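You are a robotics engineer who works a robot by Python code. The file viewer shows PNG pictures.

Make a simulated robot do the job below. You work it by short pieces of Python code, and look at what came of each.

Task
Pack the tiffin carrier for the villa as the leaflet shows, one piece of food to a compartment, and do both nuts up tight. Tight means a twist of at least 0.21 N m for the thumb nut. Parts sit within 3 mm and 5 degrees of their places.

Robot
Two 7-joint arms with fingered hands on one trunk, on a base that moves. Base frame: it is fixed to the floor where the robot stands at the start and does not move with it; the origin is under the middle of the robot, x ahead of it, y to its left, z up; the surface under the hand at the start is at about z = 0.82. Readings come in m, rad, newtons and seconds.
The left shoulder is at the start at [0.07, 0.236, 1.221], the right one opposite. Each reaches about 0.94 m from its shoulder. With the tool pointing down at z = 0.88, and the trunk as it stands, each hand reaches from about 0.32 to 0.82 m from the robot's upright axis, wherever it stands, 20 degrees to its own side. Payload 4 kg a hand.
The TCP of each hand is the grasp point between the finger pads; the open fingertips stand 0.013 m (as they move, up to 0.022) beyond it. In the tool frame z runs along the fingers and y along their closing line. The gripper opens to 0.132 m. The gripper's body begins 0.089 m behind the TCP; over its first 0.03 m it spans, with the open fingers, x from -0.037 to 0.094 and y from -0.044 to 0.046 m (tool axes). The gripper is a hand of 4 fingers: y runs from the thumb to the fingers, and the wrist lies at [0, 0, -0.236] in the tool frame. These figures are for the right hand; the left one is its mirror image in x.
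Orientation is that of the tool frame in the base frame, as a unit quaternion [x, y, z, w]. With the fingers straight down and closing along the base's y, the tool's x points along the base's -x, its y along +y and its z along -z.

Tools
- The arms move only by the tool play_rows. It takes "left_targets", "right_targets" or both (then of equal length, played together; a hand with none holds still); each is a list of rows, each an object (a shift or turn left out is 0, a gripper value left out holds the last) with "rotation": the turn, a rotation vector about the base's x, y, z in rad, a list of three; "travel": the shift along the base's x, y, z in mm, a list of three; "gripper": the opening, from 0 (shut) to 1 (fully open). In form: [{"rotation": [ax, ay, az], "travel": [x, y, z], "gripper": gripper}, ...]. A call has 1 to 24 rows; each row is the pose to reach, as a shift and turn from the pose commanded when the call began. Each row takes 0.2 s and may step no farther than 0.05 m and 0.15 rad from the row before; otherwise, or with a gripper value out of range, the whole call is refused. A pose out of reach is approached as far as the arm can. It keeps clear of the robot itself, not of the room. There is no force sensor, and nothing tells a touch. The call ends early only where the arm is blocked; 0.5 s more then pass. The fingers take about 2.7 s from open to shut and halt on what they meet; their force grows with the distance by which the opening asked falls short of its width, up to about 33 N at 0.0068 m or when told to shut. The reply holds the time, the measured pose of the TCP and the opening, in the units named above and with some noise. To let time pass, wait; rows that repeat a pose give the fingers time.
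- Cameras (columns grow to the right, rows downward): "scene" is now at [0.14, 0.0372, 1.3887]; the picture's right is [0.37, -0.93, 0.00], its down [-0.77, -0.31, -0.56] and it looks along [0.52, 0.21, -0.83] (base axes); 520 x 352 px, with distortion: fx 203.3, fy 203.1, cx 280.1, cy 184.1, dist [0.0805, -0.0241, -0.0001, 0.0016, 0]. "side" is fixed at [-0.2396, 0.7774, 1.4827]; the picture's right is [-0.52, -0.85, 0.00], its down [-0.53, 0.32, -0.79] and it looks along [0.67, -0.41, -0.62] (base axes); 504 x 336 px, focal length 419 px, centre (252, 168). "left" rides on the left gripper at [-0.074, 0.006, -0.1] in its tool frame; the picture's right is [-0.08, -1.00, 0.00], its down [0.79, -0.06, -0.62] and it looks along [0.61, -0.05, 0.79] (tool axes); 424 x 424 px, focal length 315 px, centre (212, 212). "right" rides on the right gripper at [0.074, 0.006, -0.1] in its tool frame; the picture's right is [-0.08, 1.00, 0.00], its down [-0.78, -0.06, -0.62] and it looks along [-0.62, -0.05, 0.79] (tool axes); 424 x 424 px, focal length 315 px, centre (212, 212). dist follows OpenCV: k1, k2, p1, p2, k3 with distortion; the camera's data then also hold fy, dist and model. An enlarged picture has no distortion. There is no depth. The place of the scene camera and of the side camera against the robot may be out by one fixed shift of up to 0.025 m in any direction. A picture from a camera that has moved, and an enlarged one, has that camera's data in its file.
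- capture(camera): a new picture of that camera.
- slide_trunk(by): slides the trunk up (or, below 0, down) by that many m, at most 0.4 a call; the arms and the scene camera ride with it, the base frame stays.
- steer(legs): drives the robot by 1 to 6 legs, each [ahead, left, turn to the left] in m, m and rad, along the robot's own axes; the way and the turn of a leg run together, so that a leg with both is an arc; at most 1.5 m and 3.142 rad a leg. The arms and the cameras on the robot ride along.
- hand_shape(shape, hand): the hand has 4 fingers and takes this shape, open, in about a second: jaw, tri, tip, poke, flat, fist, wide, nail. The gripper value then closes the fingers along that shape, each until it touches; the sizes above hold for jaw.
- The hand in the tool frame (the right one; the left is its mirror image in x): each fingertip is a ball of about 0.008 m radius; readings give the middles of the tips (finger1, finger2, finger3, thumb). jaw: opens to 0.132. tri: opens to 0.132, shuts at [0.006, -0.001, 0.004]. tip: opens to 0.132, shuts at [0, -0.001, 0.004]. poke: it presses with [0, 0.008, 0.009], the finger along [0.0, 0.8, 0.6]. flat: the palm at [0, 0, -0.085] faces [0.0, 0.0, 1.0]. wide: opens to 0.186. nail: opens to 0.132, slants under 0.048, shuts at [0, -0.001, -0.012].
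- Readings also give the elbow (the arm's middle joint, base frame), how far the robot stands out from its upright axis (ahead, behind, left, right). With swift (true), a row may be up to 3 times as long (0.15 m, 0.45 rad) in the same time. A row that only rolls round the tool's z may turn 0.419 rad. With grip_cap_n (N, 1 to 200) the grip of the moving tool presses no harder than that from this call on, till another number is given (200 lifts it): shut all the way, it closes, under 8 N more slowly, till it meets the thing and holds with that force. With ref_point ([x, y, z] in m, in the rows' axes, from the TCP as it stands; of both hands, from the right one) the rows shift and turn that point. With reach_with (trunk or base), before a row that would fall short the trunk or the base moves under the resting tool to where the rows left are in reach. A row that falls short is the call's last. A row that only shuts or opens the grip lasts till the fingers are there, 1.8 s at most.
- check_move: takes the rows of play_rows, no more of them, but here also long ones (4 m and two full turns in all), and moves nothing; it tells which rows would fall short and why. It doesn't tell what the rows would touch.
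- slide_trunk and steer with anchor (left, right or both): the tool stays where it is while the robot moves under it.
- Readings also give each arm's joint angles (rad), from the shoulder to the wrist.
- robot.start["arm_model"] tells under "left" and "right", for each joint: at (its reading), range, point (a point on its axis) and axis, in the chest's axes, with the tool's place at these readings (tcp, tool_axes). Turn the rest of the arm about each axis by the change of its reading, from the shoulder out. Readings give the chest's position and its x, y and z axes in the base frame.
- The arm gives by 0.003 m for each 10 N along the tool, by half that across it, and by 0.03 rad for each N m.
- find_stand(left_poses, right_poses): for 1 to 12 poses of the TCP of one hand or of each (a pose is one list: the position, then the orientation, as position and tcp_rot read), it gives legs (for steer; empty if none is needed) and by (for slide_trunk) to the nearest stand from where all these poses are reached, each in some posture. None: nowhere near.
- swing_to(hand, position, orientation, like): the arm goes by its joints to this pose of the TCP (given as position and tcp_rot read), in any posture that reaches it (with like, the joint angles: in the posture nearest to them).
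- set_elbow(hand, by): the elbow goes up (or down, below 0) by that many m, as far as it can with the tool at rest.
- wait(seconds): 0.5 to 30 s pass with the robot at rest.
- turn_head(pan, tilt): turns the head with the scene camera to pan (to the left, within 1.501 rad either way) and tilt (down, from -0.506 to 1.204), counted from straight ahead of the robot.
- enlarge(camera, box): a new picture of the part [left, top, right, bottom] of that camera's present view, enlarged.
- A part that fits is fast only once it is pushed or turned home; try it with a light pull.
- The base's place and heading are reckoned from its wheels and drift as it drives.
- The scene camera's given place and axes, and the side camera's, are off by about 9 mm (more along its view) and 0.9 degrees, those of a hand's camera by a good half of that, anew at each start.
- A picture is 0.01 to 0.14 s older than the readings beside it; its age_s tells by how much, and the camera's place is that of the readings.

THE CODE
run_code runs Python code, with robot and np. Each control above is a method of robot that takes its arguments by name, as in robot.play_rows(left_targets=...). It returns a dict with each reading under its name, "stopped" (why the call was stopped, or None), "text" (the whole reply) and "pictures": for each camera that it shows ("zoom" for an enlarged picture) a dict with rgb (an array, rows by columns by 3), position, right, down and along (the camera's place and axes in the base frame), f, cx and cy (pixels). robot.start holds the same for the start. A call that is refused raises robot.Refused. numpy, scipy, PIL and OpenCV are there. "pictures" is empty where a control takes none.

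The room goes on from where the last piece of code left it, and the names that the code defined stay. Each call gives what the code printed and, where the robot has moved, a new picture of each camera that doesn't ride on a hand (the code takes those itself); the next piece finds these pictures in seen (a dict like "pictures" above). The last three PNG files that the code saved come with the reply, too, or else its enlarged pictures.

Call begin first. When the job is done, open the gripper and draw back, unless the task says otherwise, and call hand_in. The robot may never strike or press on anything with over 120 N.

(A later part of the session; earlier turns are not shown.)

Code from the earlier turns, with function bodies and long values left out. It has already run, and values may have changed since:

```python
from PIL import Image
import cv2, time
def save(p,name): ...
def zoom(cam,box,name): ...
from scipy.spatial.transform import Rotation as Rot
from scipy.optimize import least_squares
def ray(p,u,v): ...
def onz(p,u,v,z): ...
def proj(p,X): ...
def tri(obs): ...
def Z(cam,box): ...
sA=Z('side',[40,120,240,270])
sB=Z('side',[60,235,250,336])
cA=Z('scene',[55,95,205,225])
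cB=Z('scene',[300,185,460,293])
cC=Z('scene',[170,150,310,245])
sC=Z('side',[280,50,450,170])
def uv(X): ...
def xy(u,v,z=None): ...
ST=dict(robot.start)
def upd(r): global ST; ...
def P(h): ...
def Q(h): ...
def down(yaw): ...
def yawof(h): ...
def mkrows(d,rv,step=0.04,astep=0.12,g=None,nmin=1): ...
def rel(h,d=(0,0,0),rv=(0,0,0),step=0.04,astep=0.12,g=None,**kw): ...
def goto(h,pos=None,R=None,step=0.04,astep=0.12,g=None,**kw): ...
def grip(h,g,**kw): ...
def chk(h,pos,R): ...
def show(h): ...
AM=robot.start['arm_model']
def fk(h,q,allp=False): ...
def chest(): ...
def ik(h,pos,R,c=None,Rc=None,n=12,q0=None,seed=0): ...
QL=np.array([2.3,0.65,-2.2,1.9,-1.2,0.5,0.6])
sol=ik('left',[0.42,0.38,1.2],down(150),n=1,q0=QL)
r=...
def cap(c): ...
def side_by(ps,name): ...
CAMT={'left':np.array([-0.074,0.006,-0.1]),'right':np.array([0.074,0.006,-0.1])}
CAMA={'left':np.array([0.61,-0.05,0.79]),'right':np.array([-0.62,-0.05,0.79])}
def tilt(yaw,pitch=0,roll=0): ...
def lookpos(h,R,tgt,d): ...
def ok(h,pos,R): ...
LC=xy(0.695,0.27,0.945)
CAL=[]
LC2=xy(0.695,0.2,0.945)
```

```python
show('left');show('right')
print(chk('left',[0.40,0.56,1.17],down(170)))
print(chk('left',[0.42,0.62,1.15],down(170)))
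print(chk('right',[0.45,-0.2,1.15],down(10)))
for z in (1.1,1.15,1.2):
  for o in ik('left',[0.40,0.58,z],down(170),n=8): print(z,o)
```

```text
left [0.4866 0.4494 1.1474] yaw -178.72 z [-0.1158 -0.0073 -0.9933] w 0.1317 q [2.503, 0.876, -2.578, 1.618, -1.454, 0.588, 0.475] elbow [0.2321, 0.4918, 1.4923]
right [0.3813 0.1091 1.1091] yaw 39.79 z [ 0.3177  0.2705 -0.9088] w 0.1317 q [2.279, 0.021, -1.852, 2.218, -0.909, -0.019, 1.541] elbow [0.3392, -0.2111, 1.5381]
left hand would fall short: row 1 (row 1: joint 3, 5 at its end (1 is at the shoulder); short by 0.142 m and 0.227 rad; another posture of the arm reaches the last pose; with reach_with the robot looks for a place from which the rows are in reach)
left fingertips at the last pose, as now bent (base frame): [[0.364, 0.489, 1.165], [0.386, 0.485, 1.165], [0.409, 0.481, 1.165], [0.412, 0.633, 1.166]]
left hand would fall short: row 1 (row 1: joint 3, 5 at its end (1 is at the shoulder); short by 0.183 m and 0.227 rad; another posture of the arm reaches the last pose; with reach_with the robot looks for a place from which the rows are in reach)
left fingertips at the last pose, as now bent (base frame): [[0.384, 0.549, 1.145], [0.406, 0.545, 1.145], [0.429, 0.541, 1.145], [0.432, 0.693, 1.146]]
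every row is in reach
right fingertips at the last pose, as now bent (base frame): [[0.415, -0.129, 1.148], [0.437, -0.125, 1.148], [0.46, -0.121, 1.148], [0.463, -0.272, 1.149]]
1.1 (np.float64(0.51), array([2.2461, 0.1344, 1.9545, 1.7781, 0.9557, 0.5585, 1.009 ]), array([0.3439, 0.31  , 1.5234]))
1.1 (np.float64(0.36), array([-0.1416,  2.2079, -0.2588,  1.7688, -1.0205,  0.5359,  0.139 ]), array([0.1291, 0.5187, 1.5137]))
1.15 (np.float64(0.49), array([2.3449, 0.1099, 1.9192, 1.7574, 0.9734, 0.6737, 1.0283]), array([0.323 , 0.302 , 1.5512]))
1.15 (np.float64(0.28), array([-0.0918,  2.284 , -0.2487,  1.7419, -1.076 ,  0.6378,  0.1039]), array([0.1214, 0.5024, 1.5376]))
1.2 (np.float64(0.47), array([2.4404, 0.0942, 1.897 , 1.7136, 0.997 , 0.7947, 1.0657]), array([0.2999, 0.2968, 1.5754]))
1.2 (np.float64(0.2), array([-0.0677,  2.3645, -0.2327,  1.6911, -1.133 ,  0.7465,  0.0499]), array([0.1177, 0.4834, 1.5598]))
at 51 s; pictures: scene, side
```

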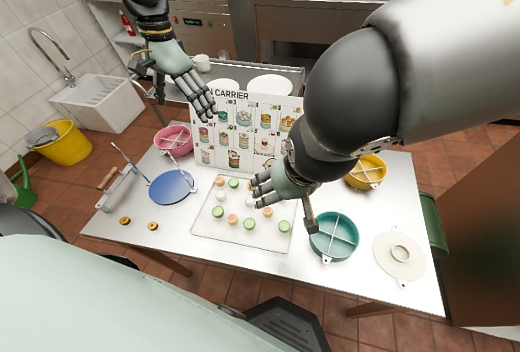

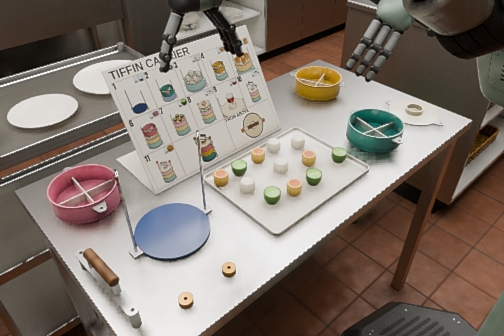

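```python
def margin(h,p,R,q0):
    rg=np.array(AM[h]['range'])
    Rm=R.as_matrix()
    def f(q):
        T,Rt=fk(h,q)
        m=np.minimum(q-rg[:,0],rg[:,1]-q)
        return np.r_[(T-p)*300,Rot.from_matrix(Rt@Rm.T).as_rotvec()*100,np.exp(-m*6)]
    r=least_squares(f,np.clip(q0,rg[:,0]+.01,rg[:,1]-.01),bounds=(rg[:,0],rg[:,1]),max_nfev=80)
    if np.linalg.norm(r.fun[:6])>0.5: return -1,r.x
    return float(np.min(np.minimum(r.x-rg[:,0],rg[:,1]-r.x))),r.x
for fx in (0.33,0.5,0.68):
  print('fwd',fx)
  for dz in (-0.5,-0.42,-0.33,-0.24,-0.15):
    print(dz,[round(margin('left',np.array([fx,y,dz]),down(170),[2.0,0.5,-2.0,1.8,-1.1,0.3,0.5])[0],2) for y in (-0.2,-0.1,0,0.1,0.2,0.3,0.4)])
```

```text
fwd 0.33
-0.5 [0.01, 0.24, 0.41, 0.41, 0.35, 0.36, 0.47]
-0.42 [0.0, 0.23, 0.43, 0.25, 0.17, 0.19, 0.25]
-0.33 [0.01, 0.25, 0.3, 0.12, 0.02, 0.05, 0.0]
-0.24 [0.04, 0.3, 0.26, 0.07, -1, -1, -1]
-0.15 [0.08, 0.36, 0.3, 0.11, 0.01, 0.04, -1]
fwd 0.5
-0.5 [-1, 0.2, 0.43, 0.45, 0.45, 0.45, 0.46]
-0.42 [-1, 0.23, 0.43, 0.42, 0.4, 0.37, 0.35]
-0.33 [-1, 0.24, 0.44, 0.41, 0.36, 0.3, 0.24]
-0.24 [-1, 0.25, 0.45, 0.4, 0.33, 0.24, 0.15]
-0.15 [-1, 0.24, 0.44, 0.38, 0.29, 0.18, 0.07]
fwd 0.68
-0.5 [-1, -1, -1, 0.04, 0.32, 0.29, 0.0]
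-0.42 [-1, -1, -1, 0.33, 0.35, 0.34, 0.29]
-0.33 [-1, -1, 0.07, 0.3, 0.3, 0.28, 0.24]
-0.24 [-1, -1, 0.04, 0.24, 0.24, 0.21, 0.14]
-0.15 [-1, -1, -1, 0.09, 0.12, 0.07, -1]
at 51 s; pictures: none, as the robot has not moved
```

```python
class Bad(Exception): pass
def go(h,pos=None,R=None,fine=False,**kw):
    pos=P(h) if pos is None else np.array(pos,float); R=Q(h) if R is None else R
    t=chk(h,pos,R)
    if not t.startswith('every row'): raise Bad(t)
    r=rel(h,pos-P(h),(R*Q(h).inv()).as_rotvec(),**kw)
    if r.get('stopped'): raise Bad(r['text'])
    if fine:
        for k in range(3):
            upd(robot.wait(seconds=0.5))
            d=pos-P(h);rv=(R*Q(h).inv()).as_rotvec()
            if np.linalg.norm(d)<0.0007 and np.linalg.norm(rv)<0.005: break
            rel(h,d,rv)
    e=np.linalg.norm(pos-P(h));ea=(R*Q(h).inv()).magnitude()
    if e>(0.0012 if fine else 0.007) or ea>0.02: print('go err',h,pos-P(h),round(ea,3))
    return r
go('right',[0.45,-0.2,1.15],down(10))
go('left',[0.55,0.45,1.22],down(180))
def boxaround(p,X,m=8):
    q=proj(p,X);H,W=p['rgb'].shape[:2]
    return [int(max(0,q[:,0].min()-m)),int(max(0,q[:,1].min()-m)),int(min(W,q[:,0].max()+m)),int(min(H,q[:,1].max()+m))]
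LCN=np.array([xy(0.61,0.06,0.82),xy(0.61,0.48,0.82),xy(0.78,0.06,1.07),xy(0.78,0.48,1.07)])
for pan,tl in [(0.379,0.969),(0.6,0.6),(0.0,0.8),(0.9,1.0)]:
    upd(robot.turn_head(pan=pan,tilt=tl));upd(robot.wait(seconds=0.5));s=cap('scene')
    c=Z('scene',boxaround(s,LCN));c['cam']='scene';c['base']={k:v for k,v in s.items() if k!='rgb'};CAL.append(c)
s=cap('side');c=Z('side',boxaround(s,LCN));c['cam']='side';CAL.append(c)
side_by(CAL[-5:-2],'a.png');side_by(CAL[-2:],'b.png')
for c in CAL[-5:]: print({k:v for k,v in c.items() if k not in('rgb','base')})
```

```text
{'position': array([0.1413, 0.0353, 1.4888]), 'right': array([ 0.3705, -0.9288, -0.0007]), 'down': array([-0.7675, -0.3057, -0.5634]), 'along': array([ 0.5231,  0.2092, -0.8262]), 'f': 641.5, 'cx': 360.7, 'cy': 334.3, 'age_s': 0.038, 'cam': 'scene'}
{'position': array([0.1538, 0.0686, 1.5285]), 'right': array([ 0.5656, -0.8247, -0.0014]), 'down': array([-0.4676, -0.3193, -0.8242]), 'along': array([ 0.6793,  0.4668, -0.5663]), 'f': 592.7, 'cx': 233.4, 'cy': 52.5, 'age_s': 0.033, 'cam': 'scene'}
{'position': array([0.162 , 0.001 , 1.5057]), 'right': array([ 0.0015, -1.    ,  0.0006]), 'down': array([-0.7194, -0.0015, -0.6946]), 'along': array([ 0.6946,  0.0006, -0.7194]), 'f': 640.0, 'cx': 608.0, 'cy': 138.2, 'age_s': 0.044, 'cam': 'scene'}
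{'position': array([0.111 , 0.0714, 1.486 ]), 'right': array([ 0.7827, -0.6224, -0.0022]), 'down': array([-0.5257, -0.6591, -0.5378]), 'along': array([ 0.3333,  0.4221, -0.843 ]), 'f': 505.8, 'cx': 80.1, 'cy': 303.5, 'age_s': 0.022, 'cam': 'scene'}
{'position': array([-0.2396,  0.7774,  1.4827]), 'right': array([-0.5211, -0.8535,  0.    ]), 'down': array([-0.5283,  0.3225, -0.7855]), 'along': array([ 0.6704, -0.4093, -0.6189]), 'f': 782.8, 'cx': 361.2, 'cy': 280.0, 'age_s': 0.015, 'cam': 'side'}
at 62 s; pictures: scene, side, a.png, b.png
```

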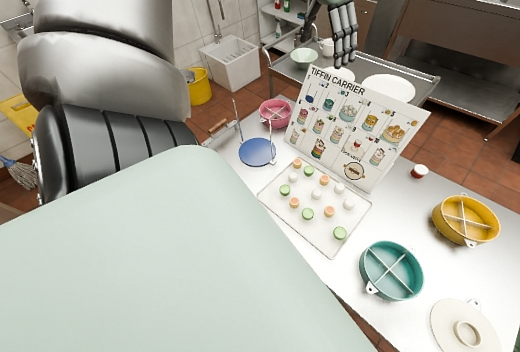

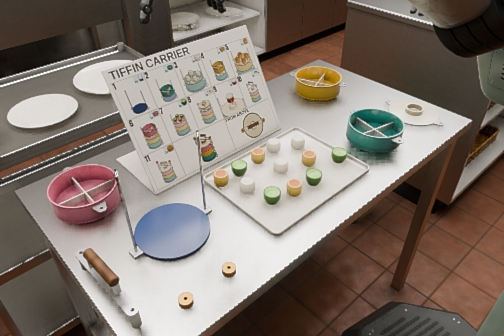

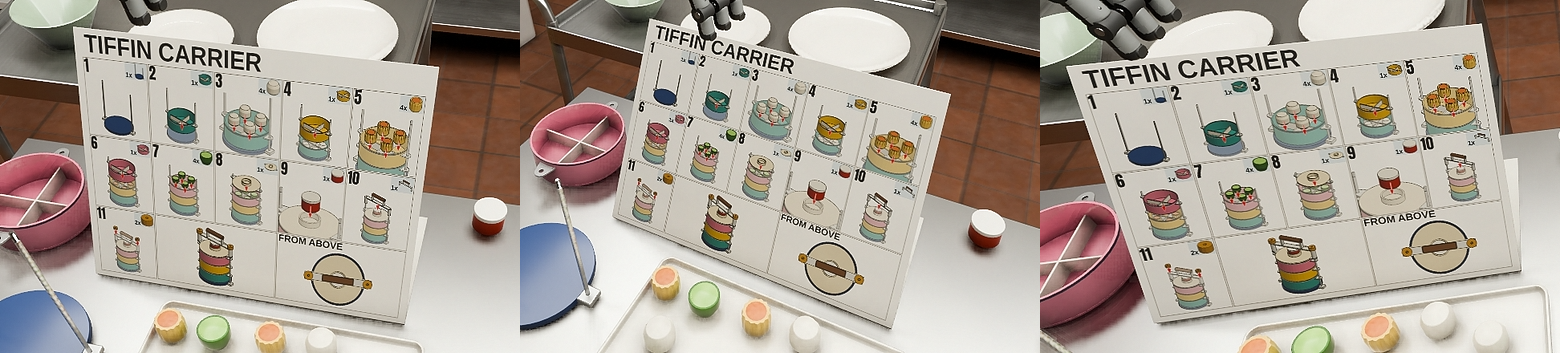

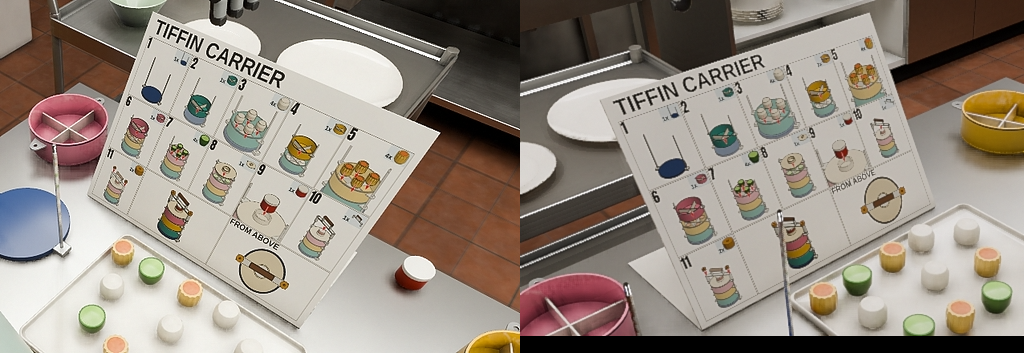

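```python
ref=CAL[-5]
TW,THh=840,600
tc=np.float32([[0,0],[TW,0],[TW,THh],[0,THh]])
Href=cv2.getPerspectiveTransform(np.float32([(73,27),(439,67),(405,322),(98,275)]),tc)
gray=lambda p: cv2.cvtColor(np.asarray(p['rgb']).astype(np.uint8),cv2.COLOR_RGB2GRAY)
TPL=cv2.warpPerspective(gray(ref),Href,(TW,THh),flags=cv2.INTER_CUBIC)
def norm(im):
    f=im.astype(np.float32);a=cv2.GaussianBlur(f,(0,0),1.3);m=cv2.GaussianBlur(f,(0,0),9)
    return np.clip(128+(a-m)/(m+15)*250,0,255).astype(np.uint8)
pts=cv2.goodFeaturesToTrack(norm(TPL),110,0.05,28,blockSize=11,mask=np.pad(np.ones((THh-50,TW-50),np.uint8),25))[:,0]
sift=cv2.SIFT_create();k0,d0=sift.detectAndCompute(TPL,None)
C3=np.array([xy(0.78,0.48,1.07),xy(0.78,0.06,1.07),xy(0.61,0.06,0.82),xy(0.61,0.48,0.82)])
def leafmatch(c,C3=C3):
    H=cv2.getPerspectiveTransform(np.float32(proj(c,C3)),tc)
    w=cv2.warpPerspective(gray(c),H,(TW,THh),flags=cv2.INTER_CUBIC)
    k1,d1=sift.detectAndCompute(w,None)
    m=[a for a,b in cv2.BFMatcher().knnMatch(d1,d0,k=2) if a.distance<0.8*b.distance]
    H2,inl=cv2.findHomography(np.float32([k1[a.queryIdx].pt for a in m]),np.float32([k0[a.trainIdx].pt for a in m]),cv2.RANSAC,3)
    H=H2@H
    for it in range(2):
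        w=cv2.warpPerspective(gray(c),H,(TW,THh),flags=cv2.INTER_CUBIC)
        q,st,err=cv2.calcOpticalFlowPyrLK(norm(TPL),norm(w),pts.reshape(-1,1,2),None,winSize=(31,31),maxLevel=1)
        q=q[:,0];g=(st[:,0]==1)&(err[:,0]<16)&(np.linalg.norm(q-pts,axis=1)<6)
        u=cv2.perspectiveTransform(q.reshape(-1,1,2),np.linalg.inv(H))[:,0]
        Hh,Ww=c['rgb'].shape[:2];g&=(u[:,0]>8)&(u[:,1]>8)&(u[:,0]<Ww-8)&(u[:,1]<Hh-8)
        H,inl=cv2.findHomography(u[g],pts[g],cv2.RANSAC,1.2)
        idx=np.where(g)[0][inl[:,0]==1]
    return idx,u[idx].astype(float)
for c in CAL:
    c['m']=leafmatch(c);print(c['cam'],len(c['m'][0]),end='; ')
def corr(c,e,sh=None):
    Rm=np.array([c['right'],c['down'],c['along']],float).T
    U,_,Vt=np.linalg.svd(Rm);Rm=U@Vt
    R2=Rm@Rot.from_rotvec(e[3:6]).as_matrix()
    o=dict(c);o['position']=np.array(c['position'])+Rm@e[:3]+(0 if sh is None else sh);o['right'],o['down'],o['along']=R2.T
    return o
cams=['left','right','scene','side']
def plane(x): 
    return x[:3]+Rot.from_rotvec(x[3:6]).apply(np.c_[P2,np.zeros(len(P2))])
ex=(C3[1]-C3[0]);ex/=np.linalg.norm(ex);ey=C3[3]-C3[0];ey/=np.linalg.norm(ey)
x0=np.r_[C3[0],Rot.from_matrix(np.array([ex,ey,np.cross(ex,ey)]).T).as_rotvec(),0.42,0.30,0,0,0,np.zeros(27)]
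def pts3(x):
    a=pts[:,0]/TW;b=pts[:,1]/THh;w=1+x[9]*a+x[10]*b
    return x[:3]+Rot.from_rotvec(x[3:6]).apply(np.c_[(a*x[6]+b*x[8])/w,b*x[7]/w,0*a])
def res(x,det=False):
    X=pts3(x);out=[]
    for c in CAL:
        i=cams.index(c['cam']);cc=corr(c,x[11+6*i:17+6*i],x[35:38] if i>=2 else None)
        out.append(((proj(cc,X[c['m'][0]])-c['m'][1])*315/c['f']).ravel())
    if det: return out
    pr=np.r_[x[11:35]/np.r_[[.004]*3,[.007]*3,[.004]*3,[.007]*3,[.007]*3,[.012]*3,[.007]*3,[.012]*3],x[35:38]/0.012]*2
    return np.r_[np.concatenate(out),pr]
r=least_squares(res,x0,x_scale=0.01);XC=r.x
print();print(XC[:11]);print(XC[11:35].reshape(4,6),XC[35:])
for c,o in zip(CAL,res(XC,True)): print(c['cam'],round(np.sqrt((o**2).mean()),2),o.reshape(-1,2).mean(0))
```

```text
left 64; left 62; left 64; left 64; left 61; left 47; left 39; left 56; right 94; right 88; right 90; right 94; right 84; scene 110; scene 110; scene 110; scene 110; side 74; 
[ 0.6634  0.607   1.0843 -1.7035  1.4009 -0.8075  0.4282  0.3052  0.0028  0.0146  0.0064]
[[ 0.0006 -0.0023  0.0006  0.0019  0.0081  0.0096]
 [ 0.0028  0.0025 -0.0059 -0.002   0.0055  0.0082]
 [-0.0002  0.0109  0.0019  0.0049 -0.0232 -0.011 ]
 [-0.0005  0.001  -0.0011 -0.0033 -0.0007  0.0012]] [ 0.0103 -0.0107  0.0034]
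left 0.46 [ 0.6075 -0.0665]
left 0.8 [-0.7668  0.7875]
left 0.41 [-0.3575 -0.3512]
left 0.54 [0.7185 0.0708]
left 0.74 [ 0.9877 -0.1971]
left 0.36 [-0.1588 -0.0604]
left 0.38 [-0.2759 -0.4055]
left 0.73 [-0.9232  0.0602]
right 0.25 [0.319  0.0865]
right 0.16 [-0.0966  0.1481]
right 0.4 [-0.4781  0.2247]
right 0.25 [ 0.1811 -0.2278]
right 0.21 [ 0.0571 -0.238 ]
scene 0.08 [-0.0672 -0.0653]
scene 0.07 [ 0.0083 -0.0535]
scene 0.08 [0.0186 0.033 ]
scene 0.09 [0.0409 0.0955]
side 0.05 [0.0002 0.0045]
at 62 s; pictures: none, as the robot has not moved
```

```python
def res2(x):
    X=pts3(x);out=[]
    for j,c in enumerate(CAL):
        i=cams.index(c['cam']);cc=corr(c,x[11+6*i:17+6*i]+x[38+6*j:44+6*j],x[35:38] if i>=2 else None)
        out.append(((proj(cc,X[c['m'][0]])-c['m'][1])/0.5).ravel())
    pr=np.r_[x[11:35]/np.r_[[.003]*3,[.006]*3,[.003]*3,[.006]*3,[.006]*3,[.01]*3,[.006]*3,[.01]*3],x[35:38]/0.01,x[38:]/np.tile([.0005]*3+[.0015]*3,len(CAL))]
    return np.r_[np.concatenate(out),pr]
r=least_squares(res2,np.r_[XC,np.zeros(6*len(CAL))],x_scale=0.01,max_nfev=15);XC2=r.x
sd=np.sqrt(np.diag(np.linalg.inv(r.jac.T@r.jac)))
print(XC2[:11],sd[:11]);print(XC2[11:35].reshape(4,6),XC2[35:38]);print(sd[11:35].reshape(4,6),sd[35:38]);print(XC2[38:].reshape(-1,6)*1000)
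print(np.sqrt((r.fun**2).mean()))
ERR={n:XC2[11+6*i:17+6*i].copy() for i,n in enumerate(cams)};SH=XC2[35:38].copy()
def fix(p,cam):
    hd=ST['robot x, y, heading'][2]
    sh=None if cam in('left','right') else (Rot.from_euler('z',hd).apply(SH) if cam=='scene' else SH)
    o=corr(p,ERR[cam],sh);o['cam']=cam;return o
def cap(c): return fix(robot.capture(camera=c)['pictures'][c],c)
def Z(cam,box): return fix(robot.enlarge(camera=cam,box=[int(round(b)) for b in box])['pictures']['zoom'],cam)
f=lambda p,c: corr(p,ERR[c],SH)
sA_,sB_,sC_=[f(p,'side') for p in (sA,sB,sC)];cA_,cB_,cC_=[f(p,'scene') for p in (cA,cB,cC)]
for n,o in dict(rodLtop=[(sA_,197,113),(cA_,143,58)],rodRtop=[(sA_,380,25),(cA_,304,78)],rodLbot=[(sA_,243,295),(cA_,265,191)],rodRbot=[(sA_,398,200),(cA_,391,210)],
  nut1=[(sB_,333,236),(cA_,186,297)],nut2=[(sB_,448,154),(cA_,266,314)],hA=[(sB_,192,266),(cA_,113,254)],hB=[(sB_,56,114),(cA_,207,142)],
  tealear=[(sC_,345,254),(cB_,115,214)],lidear=[(sC_,461,207),(cB_,397,299)],lidear2=[(sC_,317,146),(cB_,365,93)],tealx=[(sC_,277,221),(cB_,139,123)]).items():
    print(n,*tri(o))
```

```text
[ 0.6639  0.6047  1.083  -1.7019  1.4028 -0.8112  0.4251  0.3028  0.003   0.0152  0.0066] [0.0006 0.0008 0.0009 0.0014 0.0018 0.0016 0.0014 0.001  0.0002 0.0008 0.0007]
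[[ 0.0019 -0.0018  0.0034  0.0026  0.0027  0.0109]
 [ 0.0034  0.0021 -0.002  -0.0031  0.0037  0.008 ]
 [ 0.0007  0.0119  0.001   0.008  -0.0225 -0.0111]
 [ 0.0002 -0.003   0.0019 -0.0018  0.0024  0.0028]] [ 0.0138 -0.0074 -0.003 ]
[[0.0006 0.0007 0.0013 0.0011 0.0015 0.0015]
 [0.0008 0.0008 0.0016 0.0013 0.0017 0.0014]
 [0.0012 0.0016 0.002  0.0015 0.0017 0.0015]
 [0.0032 0.0032 0.0027 0.0027 0.0028 0.0023]] [0.0024 0.002  0.0031]
[[ 0.238  -0.1016 -0.3804  0.0261  0.8223  1.0318]
 [-0.3719  0.5935 -0.0333 -1.3041 -1.2522  0.039 ]
 [-0.1448 -0.3354  0.1394  0.8839 -0.7303  0.5025]
 [ 0.4456  0.1759  0.2604 -0.278   1.227  -0.2415]
 [ 0.7007 -0.1859 -0.168   0.5751  1.0302 -0.1113]
 [-0.2168  0.1369 -0.3304 -0.1287  0.5751 -0.0302]
 [ 0.0302 -0.2574 -0.0549  0.8182  0.079   0.2736]
 [-0.6288 -0.0772  0.6615 -0.4269 -1.5795 -0.7808]
 [ 0.1651  0.0877 -0.1967 -0.0082  0.6204  0.6679]
 [ 0.1098  0.1331  0.078  -0.5738 -0.4116  0.0106]
 [-0.3895  0.0222 -0.2972 -0.4477 -0.685  -0.3151]
 [ 0.2906 -0.142   0.6212  0.1574  0.3207  0.4187]
 [-0.0812 -0.0434 -0.2608  0.6787  0.3863 -0.2792]
 [ 0.0078  0.0161 -0.1254  0.3132 -0.3119  0.1351]
 [ 0.0154  0.0068  0.1384 -0.16   -0.0141 -0.7651]
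 [-0.0598 -0.042  -0.0446  0.6911 -0.6933  0.0737]
 [ 0.0413  0.1017  0.0388 -0.6643  0.5124  0.306 ]
 [ 0.0013 -0.0209  0.0131 -0.0404  0.0545  0.0621]]
0.19829484764849206
rodLtop [0.3729 0.6741 1.0342] [0.001, 0.001]
rodRtop [0.4091 0.5031 1.035 ] [0.0008, 0.0008]
rodLbot [0.3734 0.6756 0.8274] [0.0007, 0.0007]
rodRbot [0.4091 0.5032 0.8292] [0.0013, 0.0013]
nut1 [0.2196 0.6369 0.8309] [0.0007, 0.0007]
nut2 [0.2383 0.5371 0.8312] [0.0004, 0.0004]
hA [0.225  0.7274 0.8601] [0.0004, 0.0004]
hB [0.3945 0.7694 0.8613] [0.0003, 0.0003]
tealear [ 0.3421 -0.0274  0.8594] [0.0019, 0.0019]
lidear [ 0.3757 -0.2451  0.8209] [0.0011, 0.0011]
lidear2 [ 0.5483 -0.212   0.8209] [0.0004, 0.0004]
tealx [ 0.4282 -0.0278  0.8481] [0.0014, 0.0014]
at 62 s; pictures: none, as the robot has not moved
```

```python
upd(robot.turn_head(pan=-0.3,tilt=0.75))
go('right',[0.52,-0.12,1.12],down(10))
ims=[];ims2=[]
def handbox(cam,h):
    s=cap(cam);X=P(h)+Q(h).apply([[a,b,c] for a in(-.1,.1) for b in(-.11,.11) for c in(-.2,.02)]);return boxaround(s,X,0)
for shp,g in [('wide',1),('wide',0.8),('tip',1),('tip',0.3),('tri',0.3),('nail',0.3),('jaw',0.3)]:
    if ST['right_shape']!=shp: upd(robot.hand_shape(shape=shp,hand='right'))
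    grip('right',g)
    print(shp,g,ST['right_grip_width'],ST['right_fingertips'])
    ims.append(Z('scene',handbox('scene','right')));ims2.append(cap('right'))
side_by(ims[:4],'a.png');side_by(ims[4:],'b.png');side_by([ims2[i] for i in (1,3,4,6)],'c.png')
```

```text
wide 1 0.1845 [[0.0229, 0.1011, -0.0124], [0.0004, 0.1013, -0.012], [-0.0235, 0.1013, -0.0116], [-0.0001, -0.1022, -0.016]]
wide 0.8 0.1491 [[0.0232, 0.0803, 0.0009], [0.0, 0.0796, 0.0005], [-0.023, 0.0791, 0.0004], [0.0004, -0.0789, 0.0009]]
tip 1 0.1318 [[0.0233, 0.1014, -0.0124], [0.0, 0.0739, 0.0051], [-0.0235, 0.102, -0.0114], [-0.0003, -0.076, 0.004]]
tip 0.3 0.0392 [[0.0229, 0.0972, -0.0079], [0.0002, 0.0264, 0.005], [-0.0224, 0.0982, -0.0077], [0.0, -0.03, 0.0046]]
tri 0.3 0.0403 [[0.0227, 0.0277, 0.005], [-0.0001, 0.0269, 0.0049], [-0.0241, 0.1033, -0.0121], [-0.0005, -0.0303, 0.0024]]
nail 0.3 0.0383 [[0.0237, 0.1023, -0.0118], [0.0004, 0.0267, -0.011], [-0.0234, 0.1008, -0.0108], [0.0004, -0.0305, -0.0137]]
jaw 0.3 0.0412 [[0.0235, 0.0268, 0.0053], [0.0003, 0.0271, 0.0046], [-0.0231, 0.027, 0.0048], [-0.0007, -0.0299, 0.0028]]
at 82 s; pictures: scene, side, b.png, c.png
```

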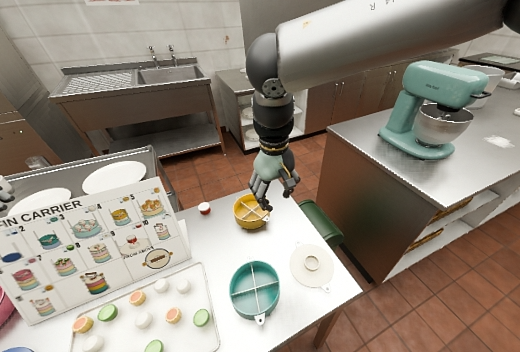

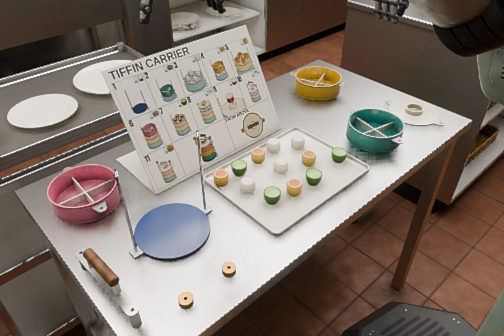

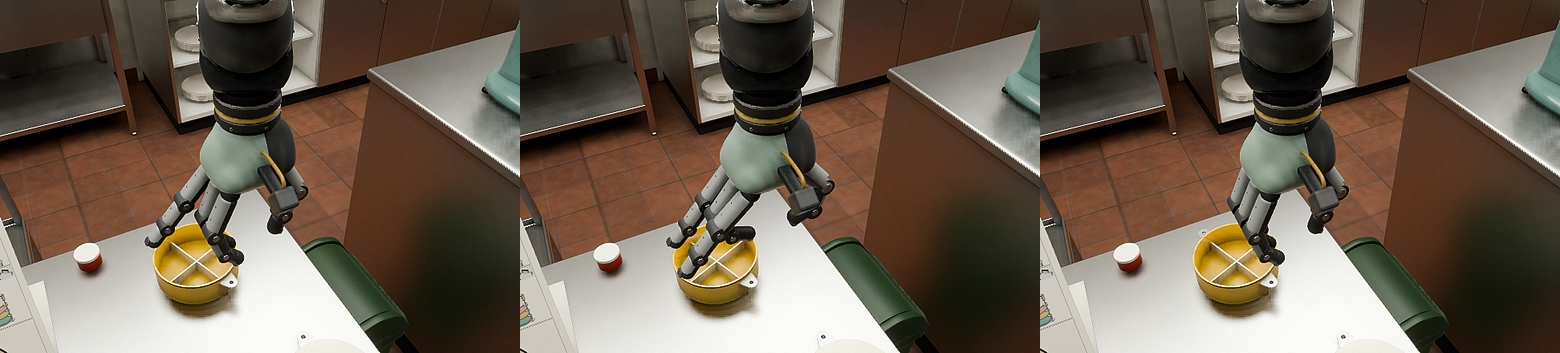

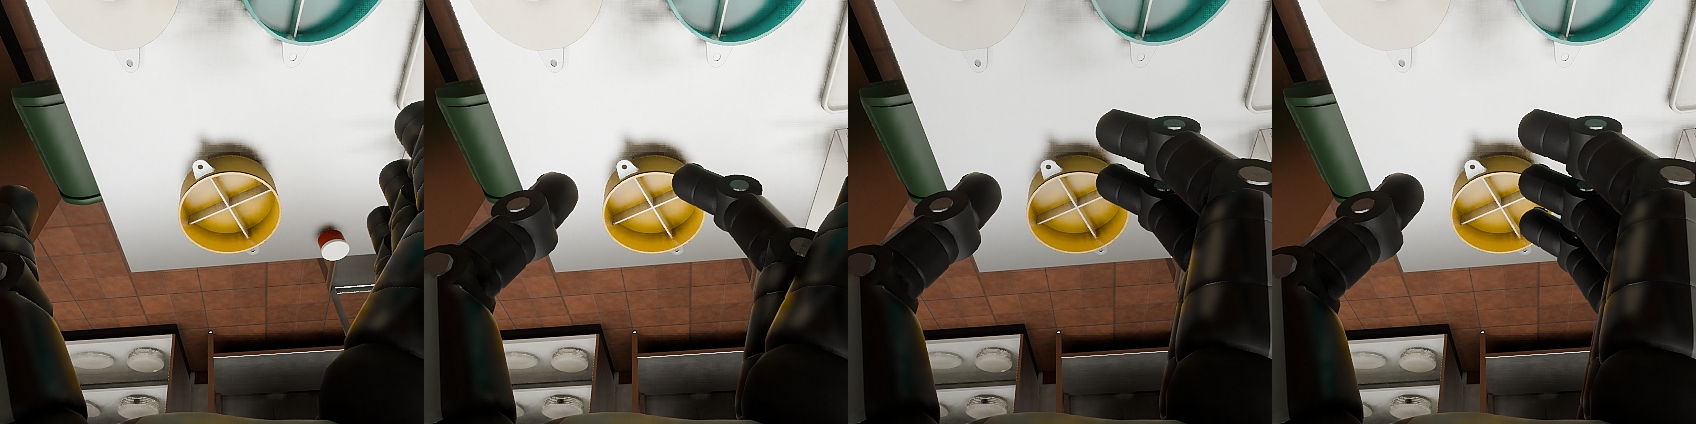

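```python
for pi in (40,30,20):
    if ok('right',[0.45,-0.12,1.1],tilt(-15,pi)): break
print(pi)
go('right',[0.45,-0.12,1.1],tilt(-15,pi))
ims=[]
def handbox(cam,h):
    s=cap(cam);X=P(h)+Q(h).apply([[a,b,c] for a in(-.03,.03) for b in(-.11,.11) for c in(-.17,.02)]);return boxaround(s,X,0)
def drawgrid(p,h):
    im=np.ascontiguousarray(p['rgb']).astype(np.uint8).copy()
    for y in np.arange(-0.1,0.101,0.01):
        for z in np.arange(-0.16,0.021,0.01):
            q=proj(p,P(h)+Q(h).apply([0,y,z]))[0]
            cv2.circle(im,(int(q[0]),int(q[1])),1,(255,0,0) if abs(y)<1e-6 or abs(z)<1e-6 else (0,255,255),-1)
    return im
for shp,g in [('jaw',0.25),('tip',0.25),('nail',0.25),('wide',0.78)]:
    if ST['right_shape']!=shp: upd(robot.hand_shape(shape=shp,hand='right'))
    grip('right',g)
    print(shp,g,ST['right_grip_width'],ST['right_fingertips'])
    ims.append(drawgrid(Z('scene',handbox('scene','right')),'right'))
ims=[cv2.resize(i,None,fx=1.6,fy=1.6,interpolation=cv2.INTER_CUBIC) for i in ims]
side_by(ims[:2],'a.png');side_by(ims[2:],'b.png')
```

```text
40
jaw 0.25 0.0308 [[0.0227, 0.0229, 0.0053], [-0.0001, 0.0236, 0.0054], [-0.0234, 0.0242, 0.0053], [-0.0001, -0.0227, 0.0036]]
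tip 0.25 0.034 [[0.0228, 0.1002, -0.0098], [0.0004, 0.0244, 0.0048], [-0.0226, 0.0994, -0.0096], [0.0007, -0.0276, 0.0039]]
nail 0.25 0.0345 [[0.0232, 0.1018, -0.0118], [0.0, 0.0238, -0.0113], [-0.0244, 0.1029, -0.0122], [0.0002, -0.0302, -0.0122]]
wide 0.78 0.1463 [[0.0226, 0.0797, 0.0003], [-0.0002, 0.0786, 0.0021], [-0.0225, 0.078, 0.0028], [0.0001, -0.0769, 0.0022]]
at 94 s; pictures: scene, side, a.png, b.png
```

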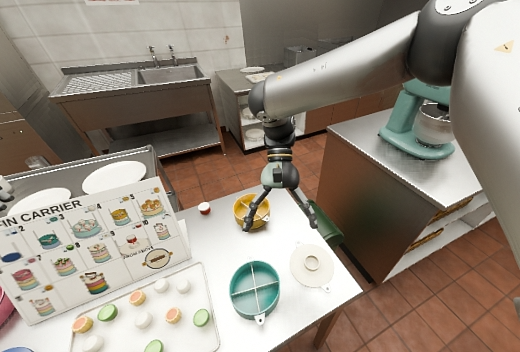

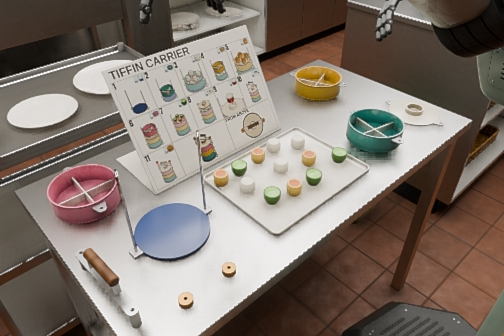

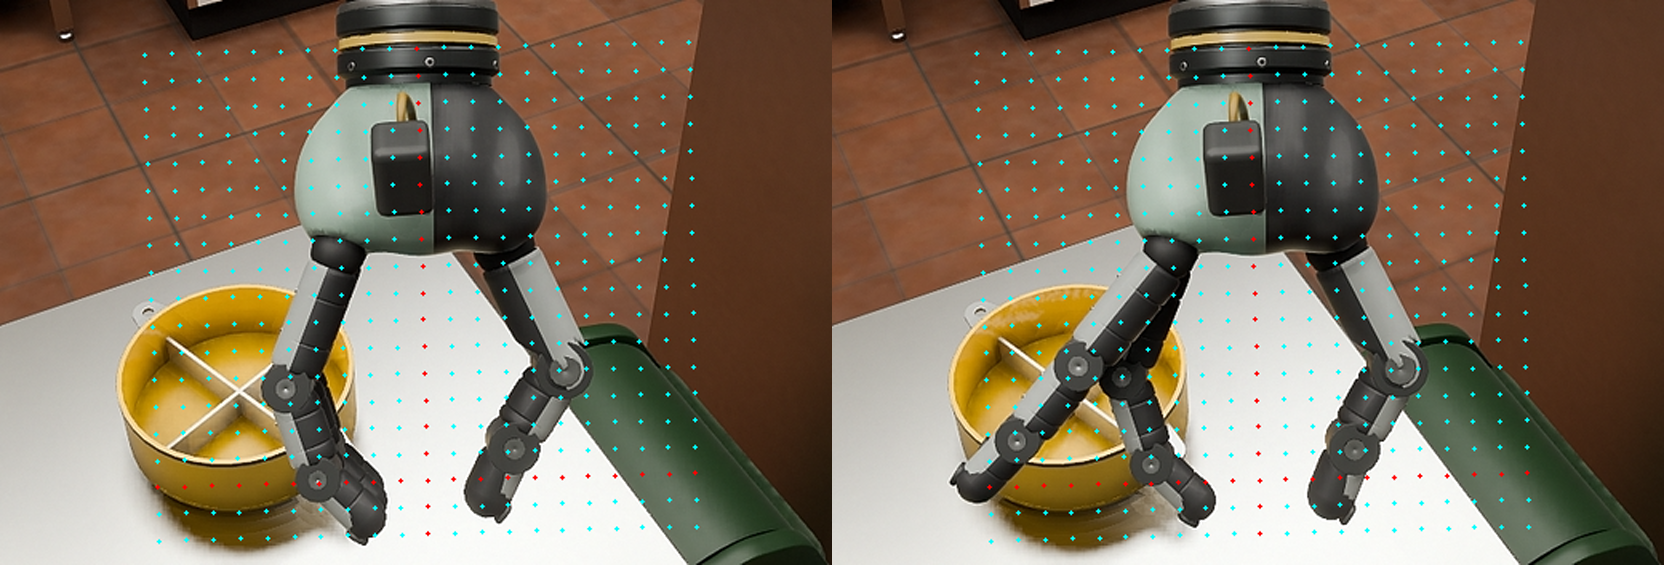

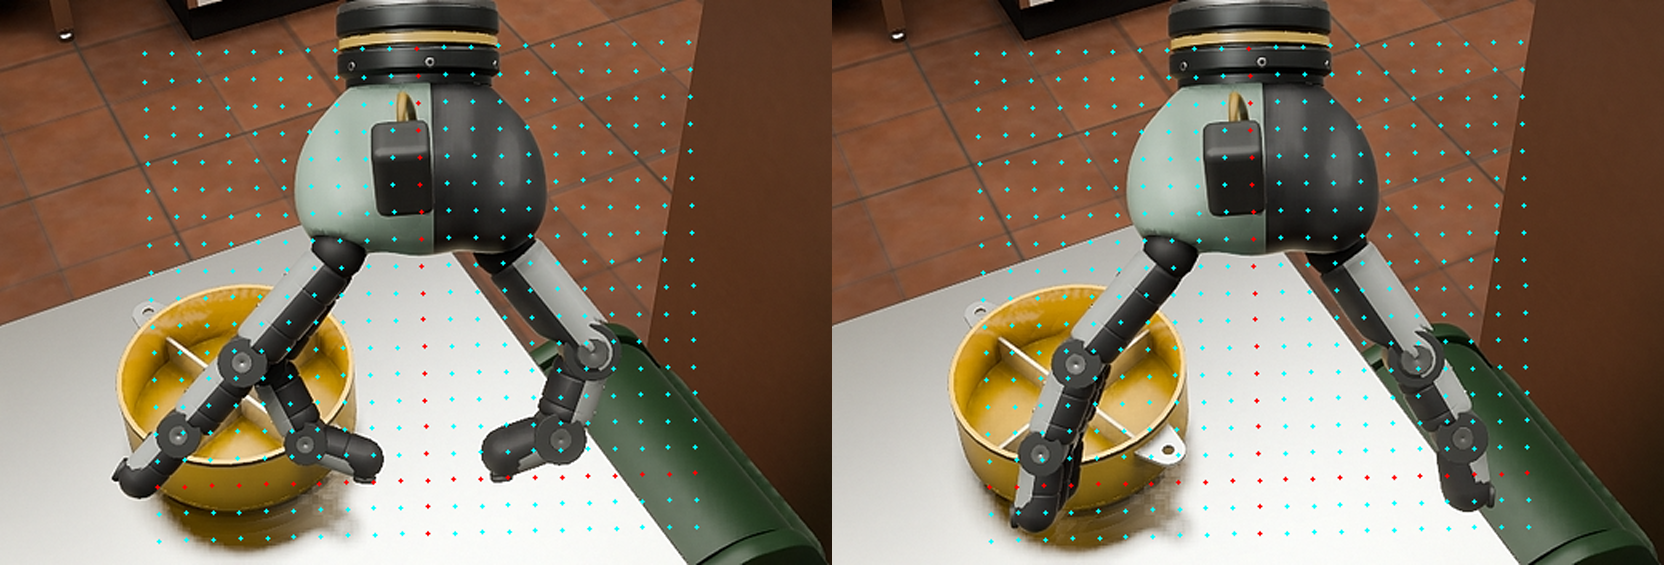

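```python
grip('right',1)
TC=np.array([0.428,-0.028,0.85])
V=[]
for yaw,pi,d in [(45,20,0.27),(-45,10,0.27),(100,15,0.27)]:
    R=tilt(yaw,pi);p=lookpos('right',R,TC,d);print(p,ok('right',p,R))
    if ok('right',p,R):
        go('right',p,R);upd(robot.wait(seconds=0.6));V.append(cap('right'))
def up(p,k=2):
    o=dict(p);o['rgb']=cv2.resize(np.asarray(p['rgb']).astype(np.uint8),None,fx=k,fy=k,interpolation=cv2.INTER_CUBIC)
    o['f']=p['f']*k;o['cx']=(p['cx']+.5)*k-.5;o['cy']=(p['cy']+.5)*k-.5
    if 'fy' in p:o['fy']=p['fy']*k
    return o
V=[up(v) for v in V]
for v,n in zip(V,'abc'): save(v,n+'.png')
```

```text
[ 0.3884 -0.0571  0.987 ] True
[0.3826 0.0279 0.9765] True
[ 0.4312 -0.0887  0.9823] True
at 108 s; pictures: scene, side, a.png, b.png, c.png
```

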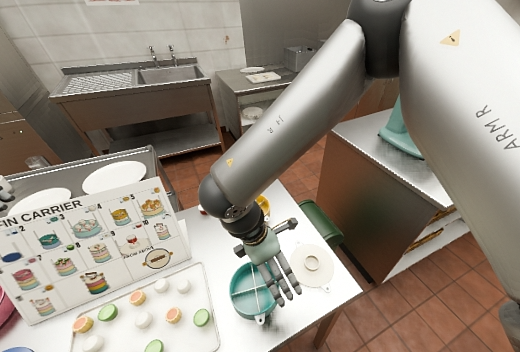

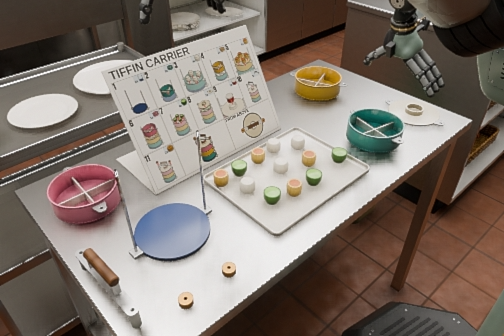

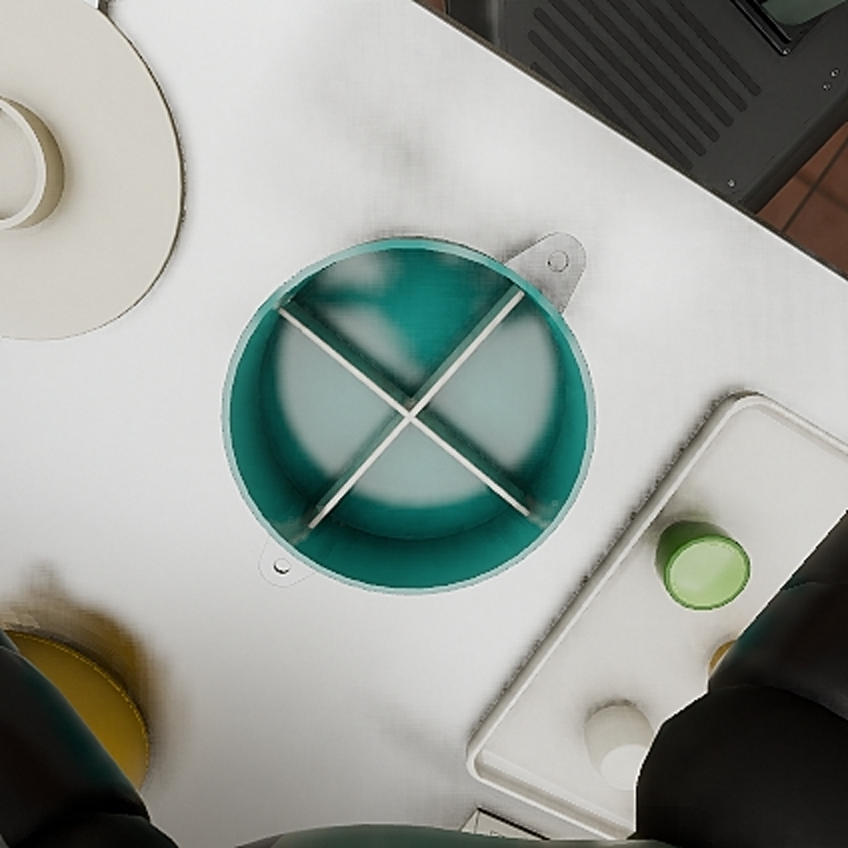

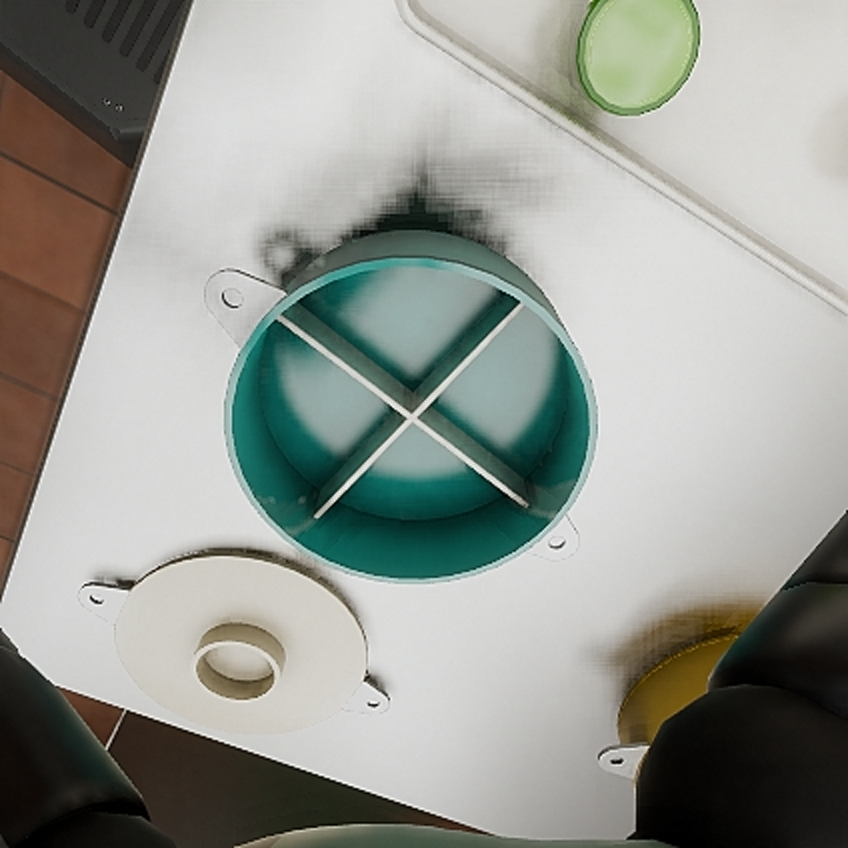

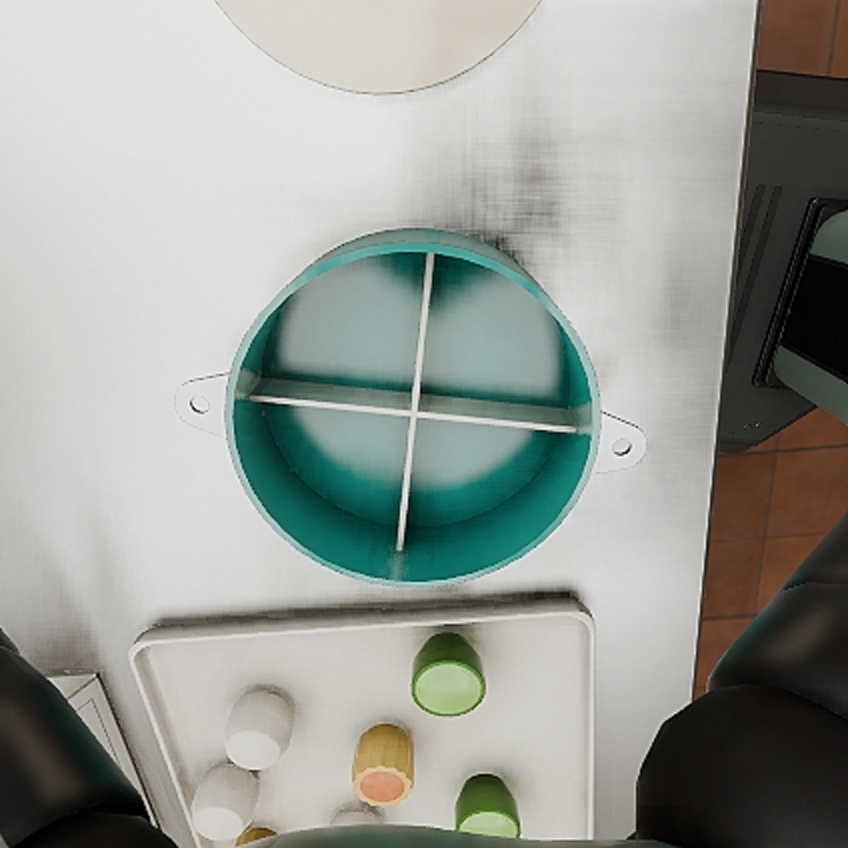

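```python
e1=tri([(V[0],558,261),(V[1],232,298),(V[2],622,447)]);e2=tri([(V[0],282,566),(V[1],556,542),(V[2],199,404)]);cr=tri([(V[0],410,413),(V[1],412,417),(V[2],415,413)])
print(e1,e2,cr,np.linalg.norm(e1[0]-e2[0]))
print('div ends',tri([(V[0],312,526),(V[1],527,505),(V[2],250,398)]))
print('lid',tri([(V[1],97,598),(cB_,397,299),(sC_,461,207)]))
def circ(c,r,n=72,R=None):
    t=np.linspace(0,2*np.pi,n,endpoint=False);X=np.c_[r*np.cos(t),r*np.sin(t),0*t]
    return np.array(c)+(X if R is None else R.apply(X))
def ov(p,curves,name=None,col=(255,0,0)):
    im=np.ascontiguousarray(p['rgb']).astype(np.uint8).copy()
    for X in curves:
        for q in proj(p,X):
            if 0<=q[0]<im.shape[1] and 0<=q[1]<im.shape[0]: cv2.circle(im,(int(round(q[0]*16)),int(round(q[1]*16))),14,col,-1,cv2.LINE_AA,4)
    if name: Image.fromarray(im).save(name)
    return im
def fitcirc(obs,x0,z=None):
    def f(x): return np.concatenate([[np.linalg.norm(onz(p,u,v,x[2] if z is None else z)[:2]-x[:2])-x[3]] for p,u,v in obs]+[[0 if z is None else x[2]-z]])
    r=least_squares(f,x0,x_scale=0.01);return r.x,np.round(r.fun*1000,1)
rim=fitcirc([(V[0],222,420),(V[0],596,420),(V[0],408,595),(V[0],408,238),(V[1],225,420),(V[1],597,420),(V[1],412,583),(V[1],412,257),(V[2],225,415),(V[2],602,420),(V[2],412,587),(V[2],412,242)],[.43,-.03,.865,.075]);print(rim)
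c=rim[0][:3]
cur=[circ(c,rim[0][3]),circ(c,rim[0][3]-0.003),circ([c[0],c[1],0.818],rim[0][3]),circ([c[0],c[1],0.821],rim[0][3]-0.003),circ(e1[0],0.004,12),circ(e2[0],0.004,12)]
ov(V[1],cur,'a.png');ov(up(sC_),cur,'b.png');
```

```text
(array([ 0.3389, -0.0284,  0.8596]), [0.0003, 0.0002, 0.0001]) (array([ 0.5153, -0.0305,  0.8593]), [0.0005, 0.0006, 0.0002]) (array([ 0.4266, -0.0296,  0.8452]), [0.0004, 0.0003, 0.0002]) 0.17639060995084307
div ends (array([ 0.4979, -0.0298,  0.8463]), [0.0002, 0.0002, 0.0002])
lid (array([ 0.3732, -0.2427,  0.8243]), [0.0016, 0.0011, 0.0022])
(array([ 0.427 , -0.0292,  0.8683,  0.0752]), array([ 0. , -0.1,  0.7, -0. , -0.3, -0.5, -0.3, -0.1,  0. ,  0.4, -0.1,  0.2,  0. ]))
at 108 s; pictures: a.png, b.png
```

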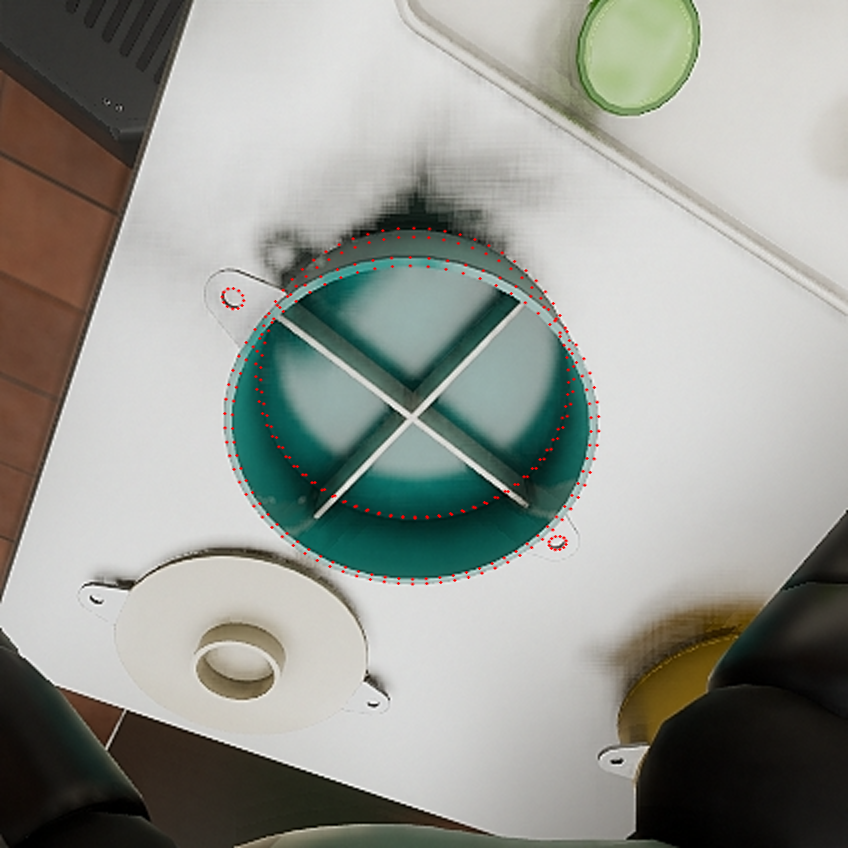

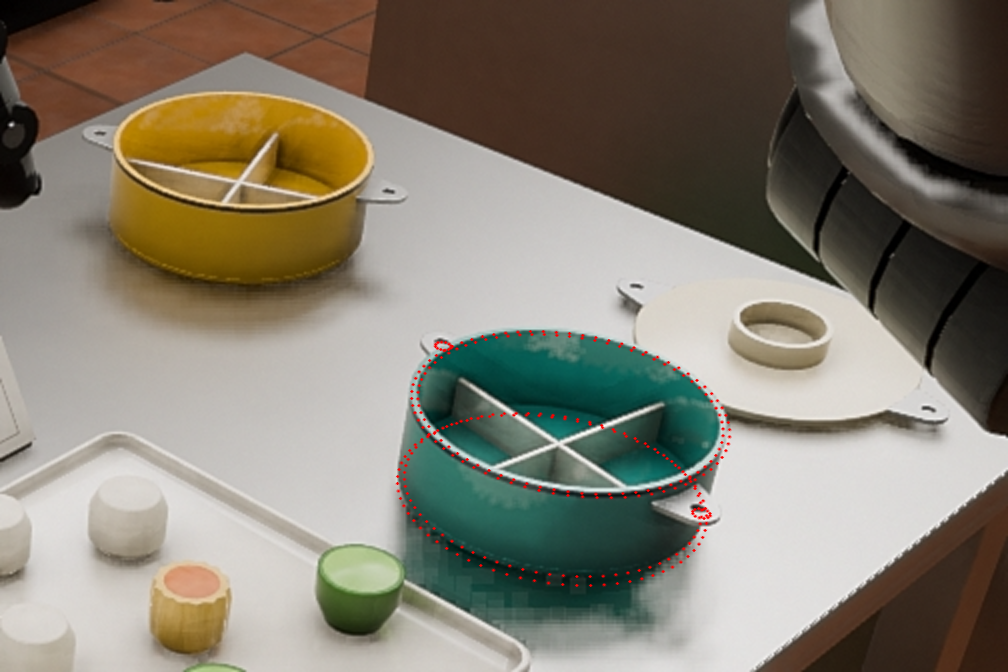

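```python
TEAL=np.array([0.427,-0.0293]);YP=134.4
go('right',[*TEAL,0.95],down(YP),fine=True)
go('right',[*TEAL,0.854],down(YP),fine=True,step=0.02)
show('right')
def zat(cam,X,w):
    s=cap(cam);q=proj(s,X)[0];H,W=s['rgb'].shape[:2]
    d=np.dot(np.array(X)-s['position'],s['along']);hw=max(w/d*s['f']/2,W/12);hh=hw*H/W
    hw=min(hw,W/2);hh=min(hh,H/2)
    cx=np.clip(q[0],hw,W-hw);cy=np.clip(q[1],hh,H-hh)
    return Z(cam,[cx-hw,cy-hh,cx+hw,cy+hh])
side_by([zat('scene',[*TEAL,0.87],0.35),zat('side',[*TEAL,0.87],0.3),cap('right')],'a.png')
```

```text
go err right [-0.0012  0.0008  0.0008] 0.011
go err right [0.0001 0.0001 0.0012] 0.009
right [ 0.4269 -0.0294  0.8528] yaw 134.46 z [-0.0032  0.0079 -1.    ] w 0.1845 q [1.688, 0.127, -2.238, 1.82, -0.902, -0.038, -0.707] elbow [0.4207, -0.252, 1.3411]
at 117 s; pictures: scene, side, a.png
```

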